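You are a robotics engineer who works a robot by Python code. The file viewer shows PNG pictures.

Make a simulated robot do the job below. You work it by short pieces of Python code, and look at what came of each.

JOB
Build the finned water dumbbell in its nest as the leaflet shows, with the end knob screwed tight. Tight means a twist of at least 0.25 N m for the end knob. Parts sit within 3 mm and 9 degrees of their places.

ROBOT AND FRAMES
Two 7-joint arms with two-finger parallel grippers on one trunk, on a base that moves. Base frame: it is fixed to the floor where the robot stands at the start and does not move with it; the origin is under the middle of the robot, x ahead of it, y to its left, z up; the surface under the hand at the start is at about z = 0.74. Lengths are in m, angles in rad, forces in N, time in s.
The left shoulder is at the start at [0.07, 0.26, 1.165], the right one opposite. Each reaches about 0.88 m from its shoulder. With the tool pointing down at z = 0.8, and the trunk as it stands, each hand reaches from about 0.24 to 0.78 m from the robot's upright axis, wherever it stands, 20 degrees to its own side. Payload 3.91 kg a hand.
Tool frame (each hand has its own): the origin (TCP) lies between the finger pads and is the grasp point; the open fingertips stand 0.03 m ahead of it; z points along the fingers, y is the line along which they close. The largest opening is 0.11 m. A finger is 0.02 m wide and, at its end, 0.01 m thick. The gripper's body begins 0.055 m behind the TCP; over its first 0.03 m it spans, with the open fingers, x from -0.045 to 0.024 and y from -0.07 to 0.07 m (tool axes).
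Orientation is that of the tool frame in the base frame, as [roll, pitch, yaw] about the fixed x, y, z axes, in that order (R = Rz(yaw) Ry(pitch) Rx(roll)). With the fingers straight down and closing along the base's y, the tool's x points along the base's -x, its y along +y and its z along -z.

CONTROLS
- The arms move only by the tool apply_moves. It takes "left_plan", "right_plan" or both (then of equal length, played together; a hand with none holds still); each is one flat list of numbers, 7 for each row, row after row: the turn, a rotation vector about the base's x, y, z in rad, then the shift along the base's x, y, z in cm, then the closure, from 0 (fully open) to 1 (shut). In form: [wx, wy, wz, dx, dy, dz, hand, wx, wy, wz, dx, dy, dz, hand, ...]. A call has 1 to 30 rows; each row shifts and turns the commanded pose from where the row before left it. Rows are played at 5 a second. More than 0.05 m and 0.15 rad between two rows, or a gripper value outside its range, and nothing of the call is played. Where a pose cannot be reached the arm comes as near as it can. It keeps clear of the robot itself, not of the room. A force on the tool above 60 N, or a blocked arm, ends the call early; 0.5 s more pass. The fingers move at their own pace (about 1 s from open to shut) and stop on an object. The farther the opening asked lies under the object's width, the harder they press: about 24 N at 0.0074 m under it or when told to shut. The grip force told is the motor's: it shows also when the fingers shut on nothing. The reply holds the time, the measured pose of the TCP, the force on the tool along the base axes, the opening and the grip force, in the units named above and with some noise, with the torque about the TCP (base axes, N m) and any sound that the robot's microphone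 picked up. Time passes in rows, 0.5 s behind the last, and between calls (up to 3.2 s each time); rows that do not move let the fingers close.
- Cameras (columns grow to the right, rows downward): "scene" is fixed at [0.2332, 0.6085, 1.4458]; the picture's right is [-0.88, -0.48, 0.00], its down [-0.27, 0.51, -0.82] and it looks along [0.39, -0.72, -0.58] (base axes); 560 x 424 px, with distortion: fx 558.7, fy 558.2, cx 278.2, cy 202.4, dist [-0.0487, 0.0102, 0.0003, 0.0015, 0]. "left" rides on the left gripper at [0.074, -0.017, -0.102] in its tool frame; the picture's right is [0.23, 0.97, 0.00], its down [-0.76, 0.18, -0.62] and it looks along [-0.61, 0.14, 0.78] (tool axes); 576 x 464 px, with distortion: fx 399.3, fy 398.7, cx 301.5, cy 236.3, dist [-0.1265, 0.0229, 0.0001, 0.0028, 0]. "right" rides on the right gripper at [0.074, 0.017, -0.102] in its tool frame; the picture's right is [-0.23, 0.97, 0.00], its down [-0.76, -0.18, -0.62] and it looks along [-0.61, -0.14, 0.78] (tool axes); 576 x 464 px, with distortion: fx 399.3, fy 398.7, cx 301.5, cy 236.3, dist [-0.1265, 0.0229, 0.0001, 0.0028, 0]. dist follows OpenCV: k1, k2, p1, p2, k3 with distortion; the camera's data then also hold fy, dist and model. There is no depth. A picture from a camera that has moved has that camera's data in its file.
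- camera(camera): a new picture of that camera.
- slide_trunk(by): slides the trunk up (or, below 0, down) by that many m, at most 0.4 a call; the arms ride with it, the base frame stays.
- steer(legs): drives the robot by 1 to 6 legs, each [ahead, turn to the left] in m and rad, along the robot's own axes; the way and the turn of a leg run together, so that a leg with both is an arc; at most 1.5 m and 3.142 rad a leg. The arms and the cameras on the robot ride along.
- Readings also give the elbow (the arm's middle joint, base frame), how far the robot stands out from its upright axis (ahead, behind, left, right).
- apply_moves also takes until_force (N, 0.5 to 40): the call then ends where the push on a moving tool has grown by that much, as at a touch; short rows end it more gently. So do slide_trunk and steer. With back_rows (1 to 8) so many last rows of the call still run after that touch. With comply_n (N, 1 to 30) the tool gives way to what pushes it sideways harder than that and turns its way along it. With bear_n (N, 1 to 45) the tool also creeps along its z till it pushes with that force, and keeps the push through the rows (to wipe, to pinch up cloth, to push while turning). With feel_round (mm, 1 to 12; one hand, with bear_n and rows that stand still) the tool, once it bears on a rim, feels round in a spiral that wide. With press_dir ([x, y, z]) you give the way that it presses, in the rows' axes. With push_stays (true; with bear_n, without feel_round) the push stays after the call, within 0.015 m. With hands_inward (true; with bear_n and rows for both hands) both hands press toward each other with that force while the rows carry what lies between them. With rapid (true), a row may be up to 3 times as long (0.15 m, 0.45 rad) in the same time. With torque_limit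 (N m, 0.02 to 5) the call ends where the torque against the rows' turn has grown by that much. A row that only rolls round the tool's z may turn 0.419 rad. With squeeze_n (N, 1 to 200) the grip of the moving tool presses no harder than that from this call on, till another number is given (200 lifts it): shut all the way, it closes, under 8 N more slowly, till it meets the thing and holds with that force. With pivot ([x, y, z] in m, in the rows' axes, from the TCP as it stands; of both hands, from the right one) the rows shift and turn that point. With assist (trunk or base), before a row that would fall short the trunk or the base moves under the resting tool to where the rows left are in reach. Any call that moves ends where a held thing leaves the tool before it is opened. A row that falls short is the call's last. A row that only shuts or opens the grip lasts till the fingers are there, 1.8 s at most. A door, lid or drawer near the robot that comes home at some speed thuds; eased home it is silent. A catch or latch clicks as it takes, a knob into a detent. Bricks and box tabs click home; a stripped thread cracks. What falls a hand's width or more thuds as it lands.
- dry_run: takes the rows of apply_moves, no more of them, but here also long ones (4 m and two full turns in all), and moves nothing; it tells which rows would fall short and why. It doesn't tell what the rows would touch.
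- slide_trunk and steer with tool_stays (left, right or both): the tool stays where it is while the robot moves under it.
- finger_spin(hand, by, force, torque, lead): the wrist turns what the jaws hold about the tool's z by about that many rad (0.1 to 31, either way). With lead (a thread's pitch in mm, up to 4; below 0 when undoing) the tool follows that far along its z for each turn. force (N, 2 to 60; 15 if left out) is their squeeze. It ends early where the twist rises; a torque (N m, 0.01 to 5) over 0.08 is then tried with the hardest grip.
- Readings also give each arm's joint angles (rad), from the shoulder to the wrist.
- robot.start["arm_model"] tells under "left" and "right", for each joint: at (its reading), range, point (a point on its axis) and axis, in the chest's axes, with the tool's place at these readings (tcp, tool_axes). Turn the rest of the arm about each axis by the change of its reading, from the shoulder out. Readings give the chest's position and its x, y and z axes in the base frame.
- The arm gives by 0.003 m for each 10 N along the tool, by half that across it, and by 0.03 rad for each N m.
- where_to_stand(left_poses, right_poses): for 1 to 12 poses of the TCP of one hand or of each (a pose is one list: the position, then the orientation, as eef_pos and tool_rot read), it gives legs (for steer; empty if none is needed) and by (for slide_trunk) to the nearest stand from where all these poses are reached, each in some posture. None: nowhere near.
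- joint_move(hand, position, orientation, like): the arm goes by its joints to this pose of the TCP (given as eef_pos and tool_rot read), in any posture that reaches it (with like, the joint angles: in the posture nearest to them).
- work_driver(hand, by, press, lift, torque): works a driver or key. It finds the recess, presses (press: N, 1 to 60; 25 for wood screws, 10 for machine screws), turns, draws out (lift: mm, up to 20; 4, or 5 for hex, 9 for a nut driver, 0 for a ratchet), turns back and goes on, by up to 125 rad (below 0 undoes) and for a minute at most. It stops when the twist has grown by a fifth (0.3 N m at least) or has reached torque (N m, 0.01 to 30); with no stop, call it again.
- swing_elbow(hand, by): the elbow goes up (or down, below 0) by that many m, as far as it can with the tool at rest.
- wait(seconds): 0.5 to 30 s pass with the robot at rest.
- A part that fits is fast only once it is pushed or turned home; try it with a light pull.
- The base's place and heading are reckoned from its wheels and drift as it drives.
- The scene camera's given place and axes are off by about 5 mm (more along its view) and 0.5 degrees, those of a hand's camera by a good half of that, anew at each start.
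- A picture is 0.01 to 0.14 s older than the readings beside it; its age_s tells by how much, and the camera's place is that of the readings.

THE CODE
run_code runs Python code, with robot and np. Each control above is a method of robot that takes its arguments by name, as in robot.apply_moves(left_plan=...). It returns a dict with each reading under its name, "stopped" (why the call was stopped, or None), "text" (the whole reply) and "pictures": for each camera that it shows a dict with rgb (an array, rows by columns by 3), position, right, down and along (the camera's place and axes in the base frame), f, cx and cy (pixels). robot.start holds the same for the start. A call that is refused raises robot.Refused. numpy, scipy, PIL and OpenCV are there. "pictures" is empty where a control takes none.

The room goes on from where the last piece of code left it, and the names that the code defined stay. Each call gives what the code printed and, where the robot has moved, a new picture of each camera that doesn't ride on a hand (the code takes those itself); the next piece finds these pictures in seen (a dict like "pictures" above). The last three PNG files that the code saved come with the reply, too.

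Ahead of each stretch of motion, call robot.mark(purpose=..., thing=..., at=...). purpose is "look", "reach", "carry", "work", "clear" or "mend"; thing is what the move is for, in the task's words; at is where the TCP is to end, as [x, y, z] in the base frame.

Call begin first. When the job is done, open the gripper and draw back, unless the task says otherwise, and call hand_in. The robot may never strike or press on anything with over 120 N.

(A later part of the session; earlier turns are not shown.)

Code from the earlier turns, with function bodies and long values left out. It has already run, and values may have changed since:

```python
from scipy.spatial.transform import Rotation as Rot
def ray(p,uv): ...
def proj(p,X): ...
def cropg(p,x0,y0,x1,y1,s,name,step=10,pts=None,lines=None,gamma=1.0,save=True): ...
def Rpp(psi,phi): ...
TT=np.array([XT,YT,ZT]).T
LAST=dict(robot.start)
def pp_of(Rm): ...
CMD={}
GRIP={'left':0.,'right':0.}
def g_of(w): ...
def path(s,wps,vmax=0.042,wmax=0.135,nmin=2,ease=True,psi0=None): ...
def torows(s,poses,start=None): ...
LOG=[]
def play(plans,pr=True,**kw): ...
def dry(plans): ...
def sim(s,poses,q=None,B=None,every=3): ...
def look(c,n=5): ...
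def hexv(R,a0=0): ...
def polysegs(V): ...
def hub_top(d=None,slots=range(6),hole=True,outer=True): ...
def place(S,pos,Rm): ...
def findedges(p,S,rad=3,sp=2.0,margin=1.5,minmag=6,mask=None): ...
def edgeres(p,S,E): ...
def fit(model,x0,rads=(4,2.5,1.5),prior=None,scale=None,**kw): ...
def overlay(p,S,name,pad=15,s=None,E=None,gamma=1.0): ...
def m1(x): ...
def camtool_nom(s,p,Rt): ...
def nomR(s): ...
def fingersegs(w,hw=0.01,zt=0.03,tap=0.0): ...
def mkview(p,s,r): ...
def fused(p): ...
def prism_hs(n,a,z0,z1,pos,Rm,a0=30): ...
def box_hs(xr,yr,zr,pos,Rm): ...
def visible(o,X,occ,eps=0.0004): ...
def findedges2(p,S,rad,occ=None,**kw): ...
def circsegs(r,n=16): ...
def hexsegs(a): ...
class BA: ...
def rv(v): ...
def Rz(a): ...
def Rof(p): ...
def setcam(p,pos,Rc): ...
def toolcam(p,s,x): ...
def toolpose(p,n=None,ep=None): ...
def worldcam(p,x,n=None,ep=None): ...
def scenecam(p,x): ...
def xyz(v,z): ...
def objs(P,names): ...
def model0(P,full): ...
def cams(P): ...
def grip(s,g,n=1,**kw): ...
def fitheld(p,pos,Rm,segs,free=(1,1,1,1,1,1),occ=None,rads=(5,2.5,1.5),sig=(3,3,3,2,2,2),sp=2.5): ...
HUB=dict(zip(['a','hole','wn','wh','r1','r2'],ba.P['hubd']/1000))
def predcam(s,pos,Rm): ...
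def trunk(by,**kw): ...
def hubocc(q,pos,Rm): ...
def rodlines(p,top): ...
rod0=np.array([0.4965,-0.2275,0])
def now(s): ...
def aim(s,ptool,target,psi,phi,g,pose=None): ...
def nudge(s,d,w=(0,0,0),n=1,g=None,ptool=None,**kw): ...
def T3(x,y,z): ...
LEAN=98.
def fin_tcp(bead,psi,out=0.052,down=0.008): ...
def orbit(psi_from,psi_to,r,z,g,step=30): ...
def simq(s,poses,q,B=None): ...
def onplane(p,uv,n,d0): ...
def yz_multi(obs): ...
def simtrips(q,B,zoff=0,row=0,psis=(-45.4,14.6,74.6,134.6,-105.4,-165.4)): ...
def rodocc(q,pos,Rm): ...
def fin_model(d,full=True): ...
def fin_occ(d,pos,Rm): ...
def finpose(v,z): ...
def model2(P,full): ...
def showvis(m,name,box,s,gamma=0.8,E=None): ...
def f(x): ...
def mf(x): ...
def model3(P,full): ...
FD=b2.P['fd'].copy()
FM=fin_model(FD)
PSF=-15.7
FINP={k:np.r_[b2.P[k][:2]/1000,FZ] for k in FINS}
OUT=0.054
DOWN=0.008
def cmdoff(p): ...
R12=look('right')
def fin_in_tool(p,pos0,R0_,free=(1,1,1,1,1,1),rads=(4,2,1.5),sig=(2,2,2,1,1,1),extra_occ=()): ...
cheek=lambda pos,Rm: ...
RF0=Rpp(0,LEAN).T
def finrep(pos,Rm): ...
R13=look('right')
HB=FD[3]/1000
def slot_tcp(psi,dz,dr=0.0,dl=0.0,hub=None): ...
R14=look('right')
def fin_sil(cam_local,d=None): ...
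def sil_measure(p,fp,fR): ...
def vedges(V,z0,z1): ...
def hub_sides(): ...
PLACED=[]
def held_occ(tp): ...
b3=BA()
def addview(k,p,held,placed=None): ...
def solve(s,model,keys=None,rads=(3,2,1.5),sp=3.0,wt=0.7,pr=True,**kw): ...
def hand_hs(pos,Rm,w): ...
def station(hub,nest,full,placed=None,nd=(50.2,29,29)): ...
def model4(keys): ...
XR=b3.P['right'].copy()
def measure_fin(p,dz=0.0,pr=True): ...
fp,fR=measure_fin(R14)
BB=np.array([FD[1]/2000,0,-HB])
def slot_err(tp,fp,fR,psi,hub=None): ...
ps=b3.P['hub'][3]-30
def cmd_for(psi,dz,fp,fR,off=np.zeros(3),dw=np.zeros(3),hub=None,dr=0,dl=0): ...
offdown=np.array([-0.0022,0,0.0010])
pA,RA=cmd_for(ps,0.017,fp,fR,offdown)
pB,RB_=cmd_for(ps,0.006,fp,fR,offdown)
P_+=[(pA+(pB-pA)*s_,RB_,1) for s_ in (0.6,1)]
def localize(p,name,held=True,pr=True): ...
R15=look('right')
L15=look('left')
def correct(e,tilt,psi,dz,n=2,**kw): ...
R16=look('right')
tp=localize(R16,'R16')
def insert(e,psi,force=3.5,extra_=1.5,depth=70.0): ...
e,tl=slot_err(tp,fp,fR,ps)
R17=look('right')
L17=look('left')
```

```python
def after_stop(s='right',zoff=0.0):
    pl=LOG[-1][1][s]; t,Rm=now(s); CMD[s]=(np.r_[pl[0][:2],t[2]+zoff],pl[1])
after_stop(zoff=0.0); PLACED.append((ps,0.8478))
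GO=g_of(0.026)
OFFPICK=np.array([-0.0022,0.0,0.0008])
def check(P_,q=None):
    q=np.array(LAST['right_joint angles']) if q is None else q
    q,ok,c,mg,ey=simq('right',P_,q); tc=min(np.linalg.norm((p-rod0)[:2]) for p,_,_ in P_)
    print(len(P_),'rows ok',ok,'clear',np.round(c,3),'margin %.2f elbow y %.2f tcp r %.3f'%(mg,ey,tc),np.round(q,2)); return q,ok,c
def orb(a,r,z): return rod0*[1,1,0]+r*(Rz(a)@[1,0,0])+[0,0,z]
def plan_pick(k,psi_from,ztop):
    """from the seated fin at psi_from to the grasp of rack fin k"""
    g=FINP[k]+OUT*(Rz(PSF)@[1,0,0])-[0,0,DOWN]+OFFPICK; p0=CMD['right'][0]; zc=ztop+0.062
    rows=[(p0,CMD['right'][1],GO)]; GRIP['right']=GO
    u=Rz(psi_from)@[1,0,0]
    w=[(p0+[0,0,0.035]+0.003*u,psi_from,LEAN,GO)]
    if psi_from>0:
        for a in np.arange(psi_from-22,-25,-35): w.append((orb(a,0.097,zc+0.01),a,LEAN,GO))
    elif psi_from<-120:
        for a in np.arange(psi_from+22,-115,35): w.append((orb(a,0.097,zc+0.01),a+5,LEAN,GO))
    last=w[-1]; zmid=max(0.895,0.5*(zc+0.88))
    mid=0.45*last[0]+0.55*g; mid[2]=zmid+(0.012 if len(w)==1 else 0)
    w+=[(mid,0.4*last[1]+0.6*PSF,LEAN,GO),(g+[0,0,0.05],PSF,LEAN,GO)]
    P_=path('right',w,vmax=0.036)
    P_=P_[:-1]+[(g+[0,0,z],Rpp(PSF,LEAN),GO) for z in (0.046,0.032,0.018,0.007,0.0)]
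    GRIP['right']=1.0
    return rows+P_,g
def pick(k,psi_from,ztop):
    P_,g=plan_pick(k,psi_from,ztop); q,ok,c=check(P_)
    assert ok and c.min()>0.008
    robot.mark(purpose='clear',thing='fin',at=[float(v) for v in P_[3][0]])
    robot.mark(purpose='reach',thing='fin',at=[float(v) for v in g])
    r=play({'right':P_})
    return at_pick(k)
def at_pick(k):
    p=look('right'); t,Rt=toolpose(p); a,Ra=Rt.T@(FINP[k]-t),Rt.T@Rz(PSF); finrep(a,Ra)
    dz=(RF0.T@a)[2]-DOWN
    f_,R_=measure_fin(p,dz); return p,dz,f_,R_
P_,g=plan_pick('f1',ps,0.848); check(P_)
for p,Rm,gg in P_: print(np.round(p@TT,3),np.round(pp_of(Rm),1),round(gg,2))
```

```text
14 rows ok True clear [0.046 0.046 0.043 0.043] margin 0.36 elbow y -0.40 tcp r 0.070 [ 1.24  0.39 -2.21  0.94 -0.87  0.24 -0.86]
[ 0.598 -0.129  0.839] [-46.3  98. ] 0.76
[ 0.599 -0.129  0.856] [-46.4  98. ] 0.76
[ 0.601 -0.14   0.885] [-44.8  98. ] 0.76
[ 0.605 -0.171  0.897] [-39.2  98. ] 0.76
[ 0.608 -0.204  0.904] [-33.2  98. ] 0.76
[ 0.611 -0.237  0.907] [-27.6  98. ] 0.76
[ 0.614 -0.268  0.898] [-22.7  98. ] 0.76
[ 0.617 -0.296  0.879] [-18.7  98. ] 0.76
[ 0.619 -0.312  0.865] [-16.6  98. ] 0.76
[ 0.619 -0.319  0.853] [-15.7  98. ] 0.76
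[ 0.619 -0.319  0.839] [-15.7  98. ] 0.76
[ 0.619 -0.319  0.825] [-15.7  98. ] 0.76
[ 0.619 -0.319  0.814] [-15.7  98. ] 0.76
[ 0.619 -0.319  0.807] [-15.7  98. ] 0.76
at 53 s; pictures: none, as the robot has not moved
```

```python
def plan_pick(k,psi_from,ztop):
    g=FINP[k]+OUT*(Rz(PSF)@[1,0,0])-[0,0,DOWN]+OFFPICK; sv=CMD['right']; p0=sv[0]; zc=ztop+0.066
    u=Rz(psi_from)@[1,0,0]
    rows=[(p0,sv[1],GO),(p0+[0,0,0.015],sv[1],GO),(p0+[0,0,0.038]+0.002*u,sv[1],GO)]; g0=GRIP['right']; GRIP['right']=GO; CMD['right']=rows[-1][:2]
    w=[(p0+[0,0,0.055]+0.006*u,psi_from,LEAN,GO)]
    if psi_from>0:
        for a in np.arange(psi_from-22,-25,-35): w.append((orb(a,0.097,zc+0.008),a,LEAN,GO))
    elif psi_from<-120:
        for a in np.arange(psi_from+22,-115,35): w.append((orb(a,0.097,zc+0.008),a+5,LEAN,GO))
    last=w[-1]; mid=0.45*last[0]+0.55*g; mid[2]=max(0.905,0.55*zc+0.45*0.88+0.01)
    w+=[(mid,0.4*last[1]+0.6*PSF,LEAN,GO),(g+[0,0,0.052],PSF,LEAN,GO)]
    P_=path('right',w,vmax=0.036,ease=False)
    P_=P_+[(g+[0,0,z],Rpp(PSF,LEAN),GO) for z in (0.035,0.019,0.007,0.0)]
    GRIP['right']=g0; CMD['right']=sv
    return rows+P_,g
def pick(k,psi_from,ztop):
    P_,g=plan_pick(k,psi_from,ztop); q,ok,c=check(P_)
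    assert ok and c.min()>0.008
    robot.mark(purpose='clear',thing='fin',at=[float(v) for v in P_[2][0]])
    play({'right':P_[:1]},pr=False)
    robot.mark(purpose='reach',thing='fin',at=[float(v) for v in g])
    r=play({'right':P_[1:]})
    return at_pick(k)
p,dzf,fp,fR=pick('f1',ps,0.848)
L18=look('left'); cropg(L18,200,20,400,220,5,'b.png',gamma=0.8); cropg(p,150,0,500,330,3,'a.png',step=20);
```

```text
14 rows ok True clear [0.046 0.046 0.043 0.043] margin 0.36 elbow y -0.40 tcp r 0.070 [ 1.24  0.39 -2.21  0.94 -0.88  0.24 -0.86]
[right] t=57.1 pos [ 0.515  -0.467   0.8088] psi/phi -15.63 98.02 meas-cmd [-0.6  1.1  1.4] [-0.08  0.05  0.07] fk-cmd [-0.2 -0.3  0.7]
    F [-0.4, 0.3, -0.1] mean None T [-0.03, 0.02, 0.01] w 0.0266 0.0 q [1.236, 0.387, -2.196, 0.935, -0.885, 0.232, -0.869] elb_t [ 0.487 -0.365  1.232] chz 1.3674 | stopped: None
   >> right joints allow a turn about the tool's z of: [6.283, -2.269]
fin: bead top [-52.01   0.32   6.5 ] bead bottom centre [-49.72   0.46 -62.71] tilt [ 0.12  0.05 -0.02]
fin in hand: radial 1.33 (edges alone 1.67) lateral -0.59 roll 0.06 yaw -0.05 [(317, 0.41)] 5 [289.2   95.76]
at 57 s; pictures: scene, b.png, a.png
```

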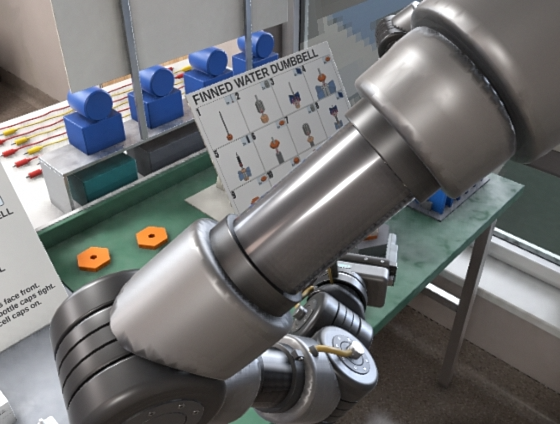

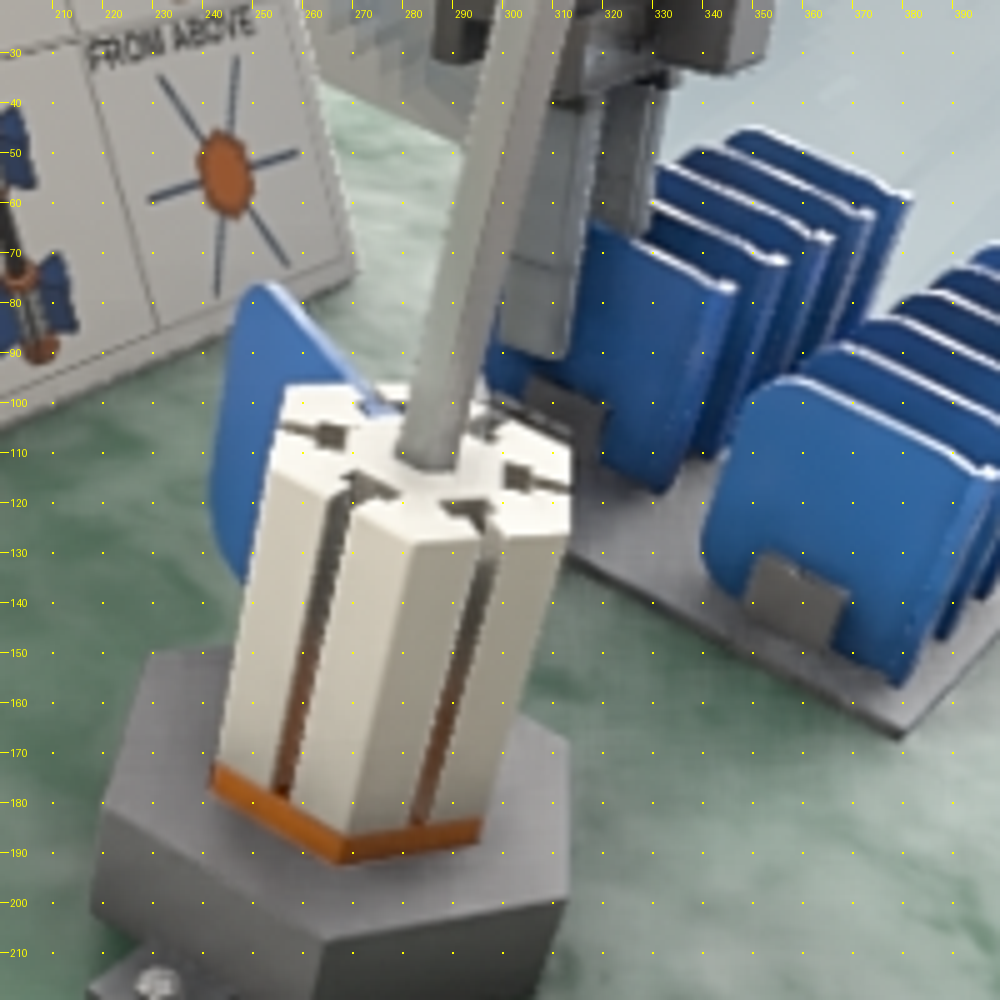

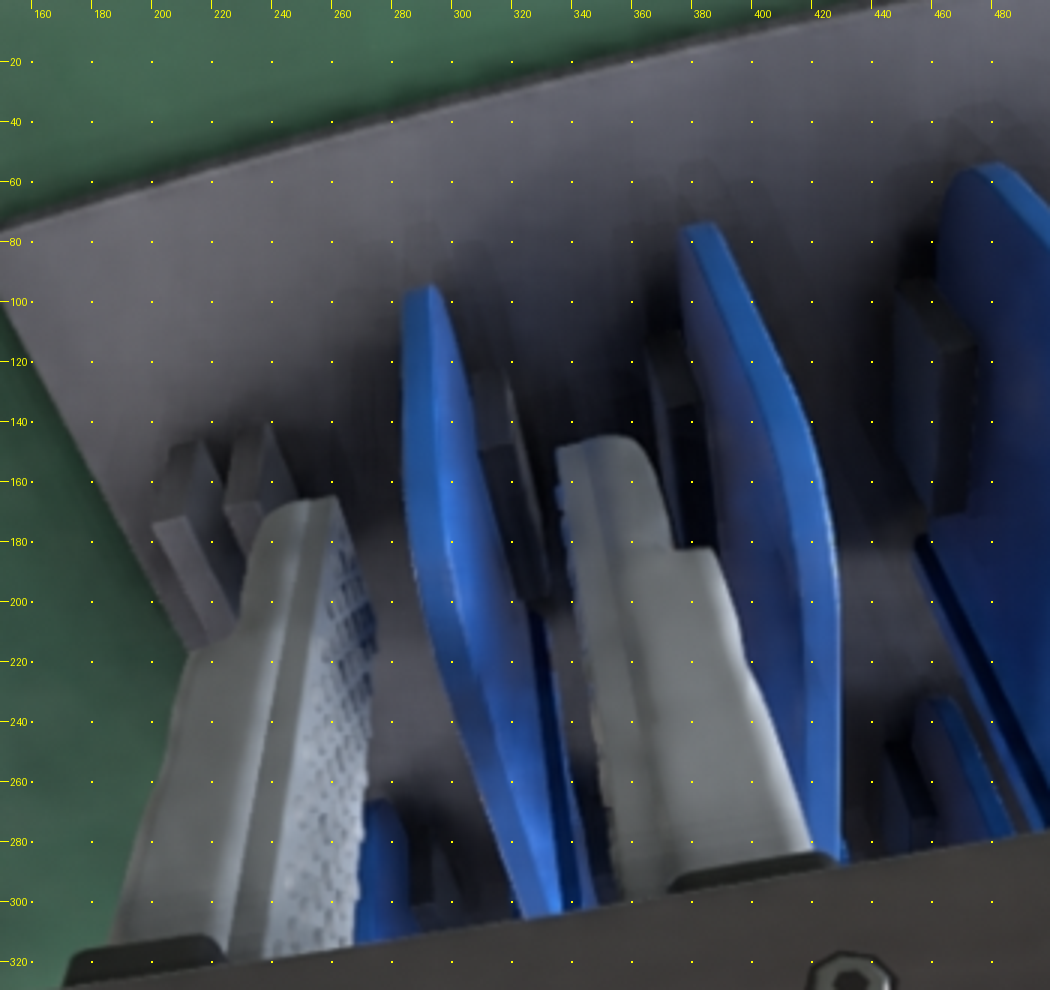

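```python
def plan_carry(psi,fp,fR,off,hub=None):
    hub=b3.P['hub'] if hub is None else hub; zt=hub[2]/1000
    p0=CMD['right'][0]; pA,RA=cmd_for(psi,0.020,fp,fR,off,hub=hub); pB,RB_=cmd_for(psi,0.0065,fp,fR,off,hub=hub); zc=pA[2]+0.006
    w=[(p0+[0,0,0.028],PSF,LEAN,1)]
    if psi>0:
        zmid=0.895 if zt<0.9 else 1.0
        m1=p0+0.25*(orb(-35,0.097,0)-p0); m1[2]=zmid
        w+=[(m1,PSF-2,LEAN,1)]
        a_=np.linspace(-40,psi-18,max(2,int((psi+22)/35)+1))
        for a in a_: w.append((orb(a,0.097,zc),max(a,-15+(a+40)*0.35),LEAN,1))
    elif psi>-80:
        m1=p0+0.25*(pA-p0); m1[2]=p0[2]+0.7*(zc-p0[2]); m2=p0+0.7*(pA-p0); m2[2]=zc
        w+=[(m1,PSF+0.3*(psi-PSF),LEAN,1),(m2,PSF+0.75*(psi-PSF),LEAN,1)]
    else:
        e=orb(-105,0.125,zc); m1=p0+0.35*(e-p0); m1[2]=p0[2]+0.75*(zc-p0[2])
        w+=[(m1,-45,LEAN,1)]
        if psi>-130: w+=[(orb(psi,0.11,zc),psi+12,LEAN,1)]
        else:
            w+=[(orb(-108,0.125,zc),-100,LEAN,1),(orb(psi+22,0.095,zc),psi+22,LEAN,1)]
    w.append((pA,psi,LEAN,1))
    P_=path('right',w,vmax=0.036)
    return P_+[(pA+(pB-pA)*s_,RB_,1) for s_ in (0.6,1)]
NV=[20]
def hover_measure(psi_nom,dzf,show=True):
    global fp,fR
    p=look('right'); NV[0]+=1; name='R%d'%NV[0]
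    fp,fR=measure_fin(p,dzf)
    addview(name,p,True); b3.add('hub',b3.P['hub'],[.35,.35,.15,.8])
    b3.solve(model4([name]),keys=['v'+name,'hub'],rads=(3,1.5,1.2),sp=2.5,minmag=4,pr=False)
    tp=toolpose(p,b3.P['v'+name]); h=b3.P['hub']; psi=h[3]+30+60*np.round((psi_nom-h[3]-30)/60)
    e,tl=slot_err(tp,fp,fR,psi)
    print('fit',b3.q,'view',np.round(b3.P['v'+name][:3],2),'hub',np.round(h,2),'psi %.2f'%psi,'err',np.round(e,2),'tilt',np.round(tl,2),'| by readings',np.round(slot_err(toolpose(p),fp,fR,psi)[0],2))
    if show: showvis(b3.M[0],'a.png',(180,20,460,300),4,E=b3.Es[0])
    return p,psi,e,tl
def carry(psi,p,dzf,f_,R_,hub=None):
    t,Rt=toolpose(p); off=p['cmd'][0]-t; print('off',np.round(off*1000,1))
    fp0=f_-RF0@[0,(RF0.T@f_)[1],0]
    GRIP['right']=1.0; P_=plan_carry(psi,fp0,RF0,off,hub); q,ok,c=check(P_+[(P_[-1][0]-[0,0,z],P_[-1][1],1) for z in (0.025,0.05,0.077)])
    assert ok and c.min()>0.008
    grip('right',1.0,pr=False)
    robot.mark(purpose='carry',thing='fin',at=[float(v) for v in P_[-1][0]-[0,0,0.0765]])
    play({'right':P_})
    return hover_measure(psi,dzf)
ph,ps,e,tl=carry(b3.P['hub'][3]+30,p,dzf,fp,fR)
Lx=look('left'); cropg(Lx,200,0,340,140,7,'b.png',gamma=0.8);
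```

```text
off [-0.2 -0.2 -0.7]
18 rows ok True clear [0.017 0.044 0.041 0.041] margin 0.29 elbow y -0.39 tcp r 0.069 [ 1.29 -0.11 -2.23  0.94 -1.01  0.2  -0.91]
[right] t=61.3 pos [ 0.5642 -0.2124  0.9162] psi/phi 13.34 98.02 meas-cmd [ 0.9 -0.8 -0.7] [ 0.08  0.04 -0.29] fk-cmd [ 1.  -1.2 -1.3]
    F [-0.4, 0.1, -0.5] mean None T [-0.04, -0.01, -0.02] w 0.0033 24.4 q [1.449, -0.021, -2.129, 1.208, -1.107, 0.171, -0.794] elb_t [ 0.524 -0.215  1.304] chz 1.3644 | stopped: None
   >> right joints allow a turn about the tool's z of: [4.014, -2.443]
fin in hand: radial 0.85 (edges alone 1.13) lateral -0.20 roll 0.04 yaw 0.03 [(120, 0.25)] 5 [288.54  97.18]
fit [(246, 0.15)] view [0.8  0.98 0.48] hub [ 496.58 -227.44  848.4   -15.42] psi 14.58 err [ 0.55 -1.53  4.95] tilt [ 0.08 -0.04 -1.22] | by readings [-0.5 -2.3  4.5]
at 61 s; pictures: scene, a.png, b.png
```

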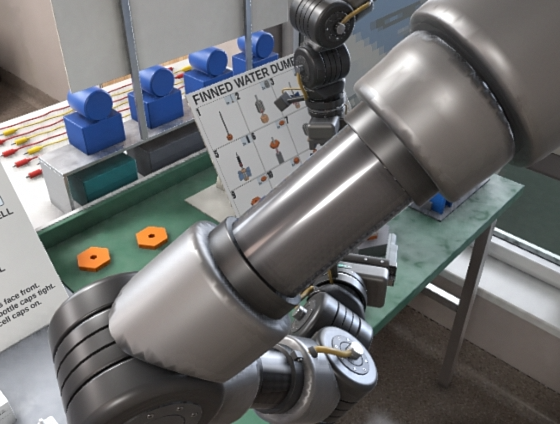

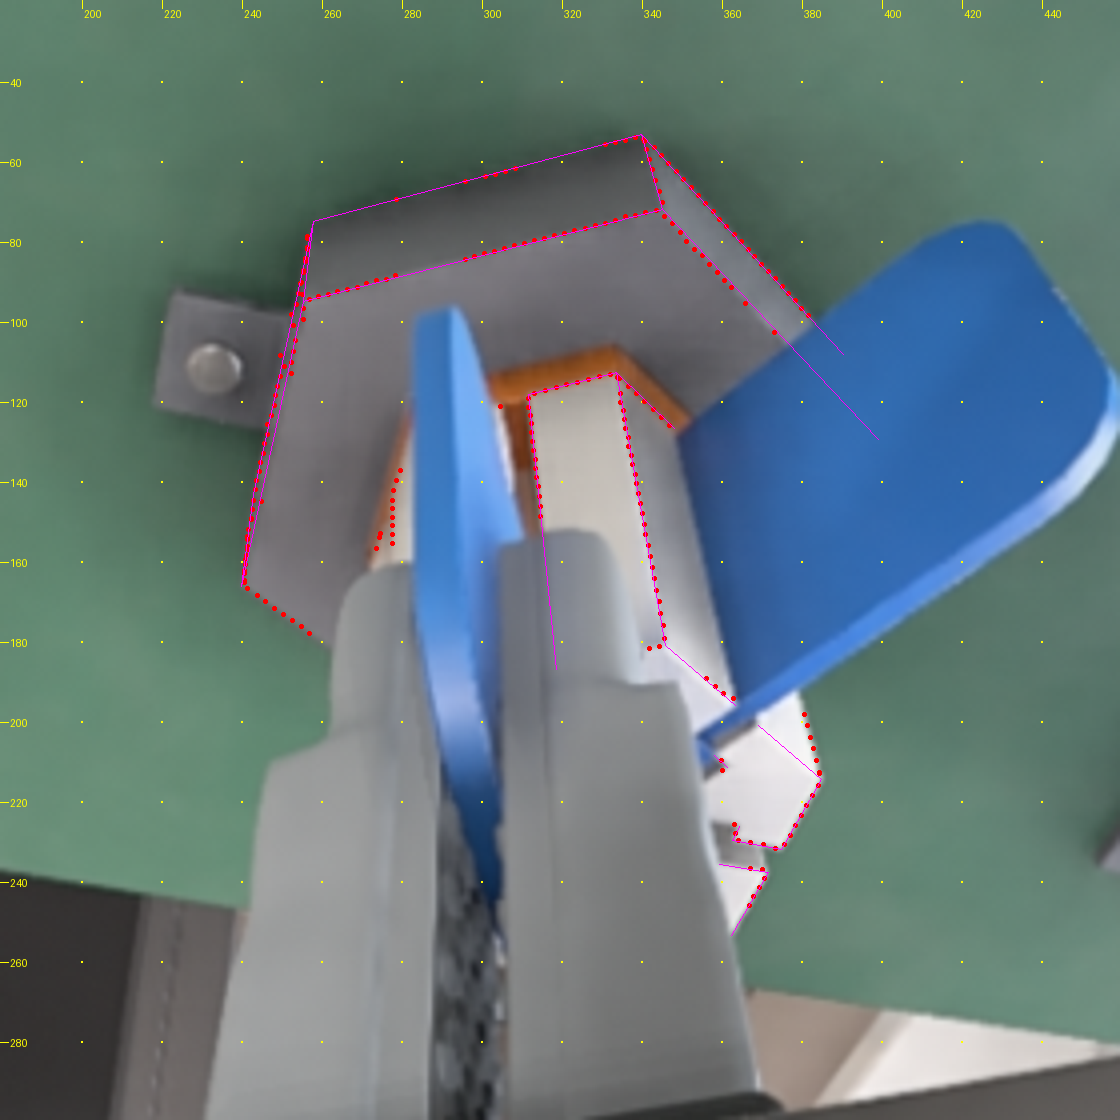

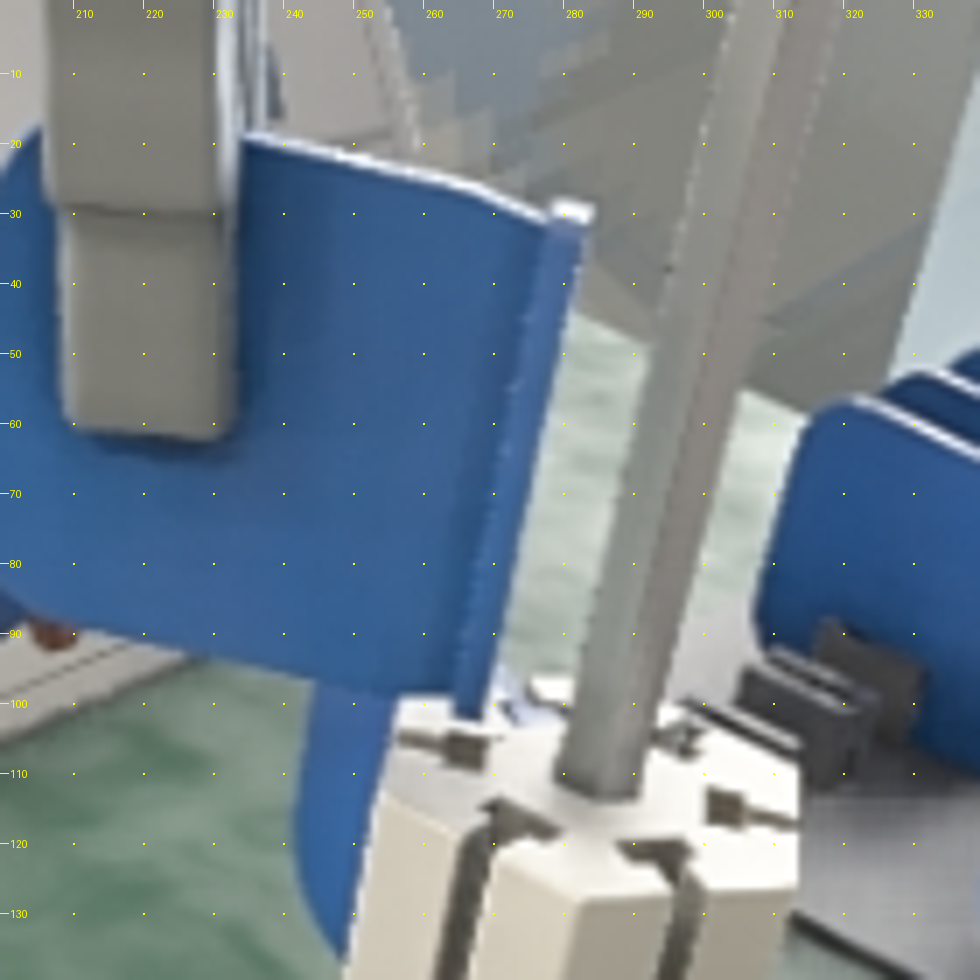

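```python
def settle_and_insert(ps,e,tl,dzf,depth=70.0,force=3.5):
    for it in range(3):
        if abs(e[0])<0.3 and abs(e[1])<0.4 and abs(tl[2])<0.9: break
        if it>0 and abs(e[0])<0.45 and abs(e[1])<0.7: break
        dz=-max(0.0,e[2]-(2.5 if it==0 else 1.2))/1000
        correct(e,tl*[0,0,0.75 if abs(tl[2])>0.5 else 0],ps,dz,pr=False)
        ph,ps,e,tl=hover_measure(ps,dzf)
    r=insert(e,ps,force=force,depth=depth)
    p=look('right'); e2,_=slot_err(toolpose(p),fp,fR,ps); print('end',np.round(e2,2),'sil',sil_measure(p,fp,fR))
    if r['stopped']: after_stop()
    return ps,e2
ps,e2=settle_and_insert(ps,e,tl,dzf)
Lx=look('left'); cropg(Lx,180,20,380,220,5,'b.png',gamma=0.8);
```

```text
fin in hand: radial 0.85 (edges alone 1.03) lateral -0.15 roll 0.06 yaw -0.00 [(125, 0.24)] 5 [288.43  97.2 ]
fit [(262, 0.15)] view [0.96 0.85 0.63] hub [ 496.58 -227.43  848.34  -15.33] psi 14.67 err [0.58 1.31 3.05] tilt [ 0.06 -0.07 -0.27] | by readings [-0.6   0.72  2.45]
fin in hand: radial 0.85 (edges alone 1.13) lateral -0.19 roll 0.05 yaw 0.03 [(122, 0.24)] 5 [288.51  97.19]
fit [(252, 0.13)] view [1.22 0.51 0.18] hub [ 496.57 -227.45  848.31  -15.37] psi 14.63 err [-0.11 -0.17  1.68] tilt [ 0.11 -0.1  -0.25] | by readings [-1.46 -0.35  1.53]
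[right] t=67.3 pos [ 0.5627 -0.2091  0.8402] psi/phi 14.43 97.96 meas-cmd [0.7 1.6 0.8] [ 0.1  -0.01 -0.12] fk-cmd [1.2 0.4 1. ]
    F [0.9, -0.2, 0.4] mean None T [0.0, 0.05, 0.01] w 0.0033 24.2 q [1.295, -0.101, -2.218, 0.962, -1.018, 0.185, -0.911] elb_t [ 0.506 -0.185  1.245] chz 1.3644 | stopped: stopped in row 19 (right hand): the force on the tool changed by as much as was asked; the commanded pose now lies on the row's line, as far along as the tool got
   >> right joints allow a turn about the tool's z of: [4.538, -2.269]
   >> stopped in row 19 (right hand): the force on the tool changed by as much as was asked; the commanded pose now lies on the row's line, as far along as the tool got
end [ -1.    -0.14 -70.47] sil (0.414123567101973, 5, array([288.47,  96.89]))
at 67 s; pictures: scene, a.png, b.png
```

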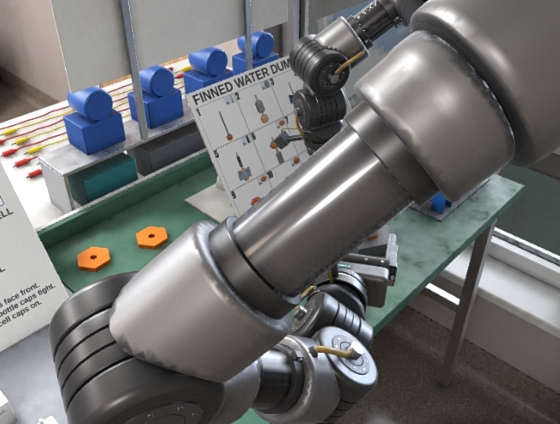

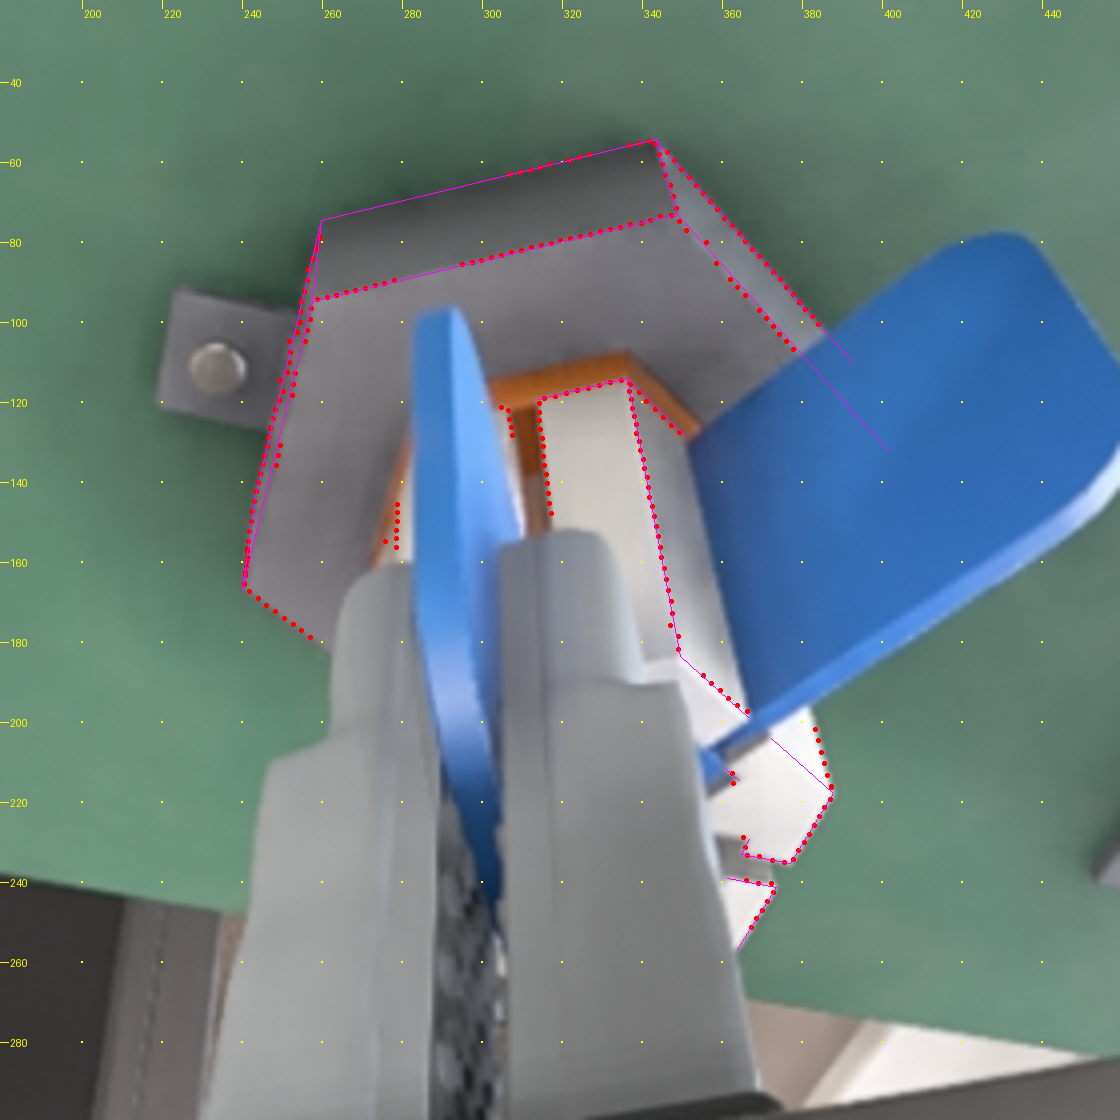

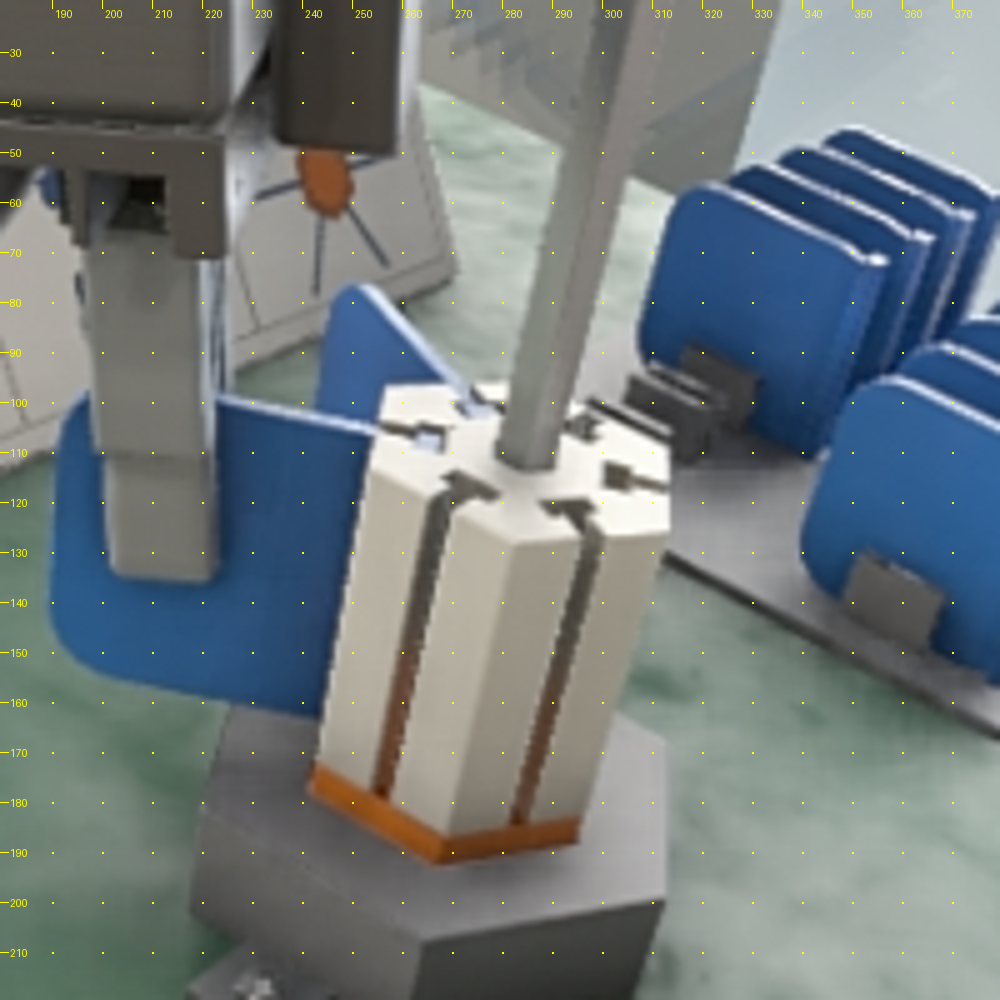

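```python
PLACED.append((ps,0.8478)); OFFPICK=np.array([-0.0003,-0.0002,-0.0005])
def plan_carry(psi,fp,fR,off,hub=None):
    hub=b3.P['hub'] if hub is None else hub; zt=hub[2]/1000
    p0=CMD['right'][0]; pA,RA=cmd_for(psi,0.024,fp,fR,off,hub=hub); pB,RB_=cmd_for(psi,0.0115,fp,fR,off,hub=hub); zc=pA[2]+0.005
    w=[(p0+[0,0,0.028],PSF,LEAN,1)]
    if psi>0:
        zmid=0.895 if zt<0.9 else 1.0
        m1=p0+0.25*(orb(-35,0.097,0)-p0); m1[2]=zmid
        w+=[(m1,PSF-2,LEAN,1)]
        a_=np.linspace(-40,psi-18,max(2,int((psi+22)/35)+1))
        for a in a_: w.append((orb(a,0.097,zc),max(a,-15+(a+40)*0.35),LEAN,1))
    elif psi>-80:
        m1=p0+0.25*(pA-p0); m1[2]=p0[2]+0.7*(zc-p0[2]); m2=p0+0.7*(pA-p0); m2[2]=zc
        w+=[(m1,PSF+0.3*(psi-PSF),LEAN,1),(m2,PSF+0.75*(psi-PSF),LEAN,1)]
    else:
        e=orb(-105,0.125,zc); m1=p0+0.35*(e-p0); m1[2]=p0[2]+0.75*(zc-p0[2])
        w+=[(m1,-45,LEAN,1)]
        if psi>-130: w+=[(orb(psi,0.11,zc),psi+12,LEAN,1)]
        else:
            w+=[(orb(-108,0.125,zc),-100,LEAN,1),(orb(psi+22,0.095,zc),psi+22,LEAN,1)]
    w.append((pA,psi,LEAN,1))
    P_=path('right',w,vmax=0.036)
    return P_+[(pA+(pB-pA)*s_,RB_,1) for s_ in (0.6,1)]
def correct2(e,tl,psi,zto):
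    M=Rz(psi); p,Rm=CMD['right']; pt=fp+fR@BB; R2=rv([0,0,-0.8*tl[2] if abs(tl[2])>0.5 else 0])@Rm
    p1=p+Rm@pt-R2@pt+M@[-e[0]/1000,-e[1]/1000,0]; dz=max(0,e[2]-zto)/1000
    fr=(0.25,0.7,1.0) if dz>0.004 else (0.4,1.0)
    return play({'right':[(p1-[0,0,dz*s_],R2,1) for s_ in fr]},pr=False)
def settle_and_insert(ps,e,tl,dzf,depth=70.0,force=3.5):
    correct2(e,tl,ps,3.0); ph,ps,e,tl=hover_measure(ps,dzf)
    if abs(e[0])>0.6 or abs(e[1])>0.9:
        correct2(e*[0.7,0.7,1],tl*0,ps,1.2); ph,ps,e,tl=hover_measure(ps,dzf)
    r=insert(e*[0.8,0.7,1],ps,force=force,depth=depth)
    p=look('right'); e2,_=slot_err(toolpose(p),fp,fR,ps); print('end',np.round(e2,2),'sil',sil_measure(p,fp,fR))
    if r['stopped']: after_stop()
    return ps,e2
VOFF=np.array([0.0009,0.0007,0.0002])
def carry(psi,p,dzf,f_,R_,hub=None,go=True):
    t,Rt=toolpose(p); off=p['cmd'][0]-t-VOFF; print('off',np.round(off*1000,1))
    fp0=f_-RF0@[0.0004,(RF0.T@f_)[1],0]
    P_=plan_carry(psi,fp0,RF0,off,hub); full=P_+[(P_[-1][0]-[0,0,z],P_[-1][1],1) for z in (0.025,0.05,0.082)]; q,ok,c=check(full)
    txt=robot.dry_run(right_plan=torows('right',[full[i] for i in np.unique(np.round(np.linspace(0,len(full)-1,min(len(full),30))).astype(int))]))['text']; print(txt)
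    if not go: return P_
    assert ok and c.min()>0.008 and txt.startswith('every row')
    grip('right',1.0,pr=False); P_=[(a,b,1) for a,b,_ in P_]
    robot.mark(purpose='carry',thing='fin',at=[float(v) for v in P_[-1][0]-[0,0,0.0815]])
    play({'right':P_})
    return hover_measure(psi,dzf)
p,dzf,fp,fR=pick('f2',ps,0.848)
_=carry(b3.P['hub'][3]+90,p,dzf,fp,fR,go=False)
cropg(p,150,0,500,330,2.5,'a.png',step=20);
```

```text
19 rows ok True clear [0.017 0.043 0.04  0.041] margin 0.30 elbow y -0.41 tcp r 0.068 [ 1.23  0.43 -2.19  0.89 -0.88  0.26 -0.95]
[right] t=72.2 pos [ 0.509  -0.501   0.8061] psi/phi -15.60 98.25 meas-cmd [1.1 1.9 0. ] [0.15 0.22 0.1 ] fk-cmd [ 1.4  1.9 -0.8]
    F [-0.9, 0.9, 0.6] mean None T [0.0, -0.01, -0.01] w 0.0263 0.0 q [1.223, 0.428, -2.18, 0.878, -0.894, 0.265, -0.958] elb_t [ 0.48  -0.384  1.224] chz 1.3639 | stopped: None
   >> right joints allow a turn about the tool's z of: [6.283, -2.269]
fin: bead top [-54.33  -0.96   8.87] bead bottom centre [-51.78  -1.07 -60.34] tilt [-0.09 -0.16 -0.07]
fin in hand: radial -0.60 (edges alone 0.46) lateral 0.38 roll -0.05 yaw -0.06 [(142, 0.39)] 1 [290.57 103.07]
off [-1.8 -1.8  0.3]
27 rows ok True clear [0.028 0.045 0.042 0.042] margin 0.18 elbow y -0.41 tcp r 0.069 [ 1.37 -0.21 -2.38  1.28 -0.92  0.01 -1.56]
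every row is in reach
at 72 s; pictures: scene, a.png
```

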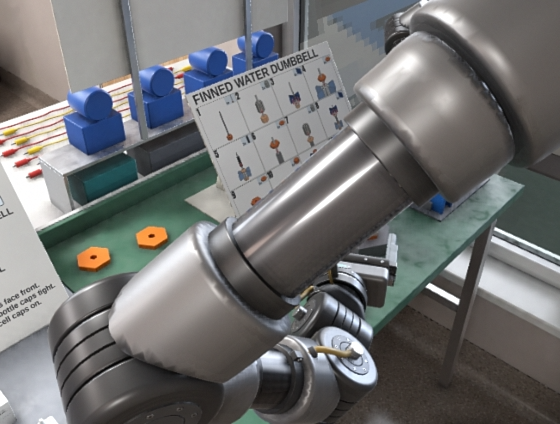

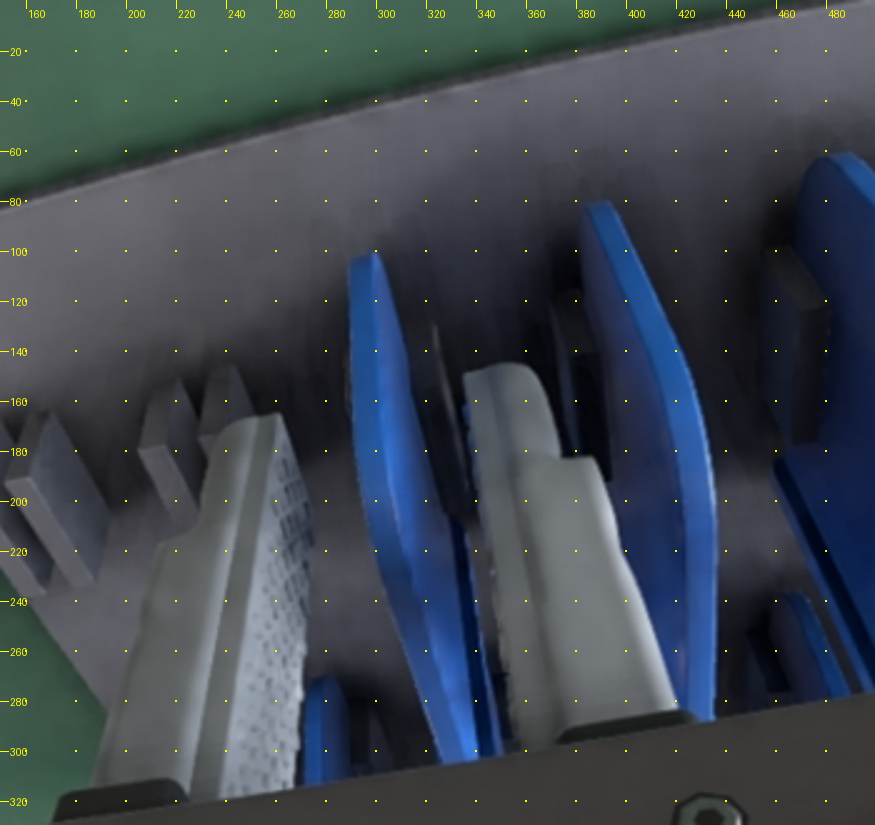

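```python
def measure_fin(p,dz=0.0,pr=True):
    fp=RF0@[-OUT,0,DOWN+dz]; q=toolcam(p,'right',XR)
    def pose(x): 
        Rm=RF0@rv([x[2],0,x[3]]); piv=np.array([OUT,0,-0.025]); return fp+RF0@(piv+[x[0]/1000,x[1]/1000,0])-Rm@piv,Rm
    # coarse: blue band at rows 125..150 and its top end
    a=p['rgb']; bl=(a[...,2]-a[...,0]); lat=[]
    for v in (120,130,140,150):
        row=bl[v,270:312]; th=0.5*row.max(); i=np.argmax(row>th); u=270+i-(row[i]-th)/(row[i]-row[i-1])
        d=ray(q,(u,v)); o=RF0.T@(q['position']-fp); d=RF0.T@d; X=o+d*(FD[6]/1000-o[0])/d[0]; lat.append(X[1]*1000-FD[5]/2)
    l0=float(np.median(lat))
    uc=int(round(proj(q,fp+RF0@[FD[6]/1000,l0/1000,-0.05])[0])); col=bl[80:125,uc-1:uc+2].mean(1); v0=80+np.argmax(col>0.5*col.max())
    r0=(102.3-v0)*0.42-0.7+0.42*dz*1000
    b=BA(); b.add('x',[r0,l0,0,0],[1.0,1.0,0.15,0.15])
    def m(P,full):
        pos,Rm=pose(P['x']); return [(q,place(FM,pos,Rm),fin_occ(FD,pos,Rm)+hand_hs(np.zeros(3),np.eye(3),p['w'])+([cheek(pos,Rm)] if p['w']>0.01 else []) if full else None)]
    b.solve(m,rads=(2,1.5),sp=2,pr=False,minmag=3); x=b.P['x'].copy(); x0=x[0]
    d,n,uv=sil_measure(p,*pose(x)); x[0]+=d-0.3
    if pr: print('fin in hand: radial %.2f (edges %.2f coarse %.2f) lateral %.2f (coarse %.2f) roll %.2f yaw %.2f'%(x[0],x0,r0,x[1],l0,*x[2:]),b.q,n,uv)
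    return pose(x)
for pp_,dz_ in ((R12,0),(R14,0),(p,dzf)): fp,fR=measure_fin(pp_,dz_)
def centre(fp):
    lat=(RF0.T@fp)[1]+0.0002
    if abs(lat)>0.001:
        print('centring by',lat); nudge('right',Rz(PSF)@[0,lat*0.7,0],g=g_of(0.016),pr=False)
centre(fp)
ph,ps,e,tl=carry(b3.P['hub'][3]+90,p,dzf,fp,fR)
Lx=look('left'); cropg(Lx,150,0,350,180,6,'b.png',gamma=0.8);
```

```text
fin in hand: radial -0.63 (edges -0.63 coarse -0.99) lateral -1.20 (coarse -1.73) roll 0.10 yaw -0.09 [(278, 0.42)] 5 [292.07 101.68]
fin in hand: radial -0.69 (edges -0.32 coarse -0.99) lateral -0.20 (coarse -0.31) roll 0.20 yaw 0.01 [(129, 0.15)] 5 [289.38 102.51]
fin in hand: radial -0.46 (edges -0.05 coarse -0.63) lateral -2.17 (coarse -2.46) roll 0.04 yaw -0.05 [(274, 0.44)] 5 [294.42 101.76]
centring by -0.0019359466068181869
off [-1.8 -1.8  0.3]
27 rows ok True clear [0.028 0.044 0.042 0.042] margin 0.18 elbow y -0.41 tcp r 0.069 [ 1.37 -0.21 -2.38  1.28 -0.92  0.01 -1.56]
every row is in reach
[right] t=78.9 pos [ 0.5146 -0.1592  0.9213] psi/phi 74.46 97.96 meas-cmd [0.9 1.5 0.8] [ 0.09  0.19 -0.17] fk-cmd [0.8 1.6 0.5]
    F [0.1, 0.4, -0.9] mean None T [0.02, -0.05, -0.04] w 0.0034 24.0 q [1.504, -0.129, -2.185, 1.489, -1.101, -0.009, -1.497] elb_t [ 0.523 -0.177  1.317] chz 1.3619 | stopped: None
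   >> right joints allow a turn about the tool's z of: [4.538, -1.571]
fin in hand: radial -0.56 (edges -0.44 coarse -1.05) lateral -0.28 (coarse -0.49) roll 0.11 yaw -0.00 [(127, 0.35)] 5 [289.69 103.19]
fit [(216, 0.16)] view [ 1.57  0.78 -0.1 ] hub [ 496.52 -227.16  848.28  -14.9 ] psi 75.10 err [ 0.12 -0.97 12.91] tilt [ 0.19 -0.06 -0.71] | by readings [-1.07  0.39 13.05]
at 79 s; pictures: scene, a.png, b.png
```

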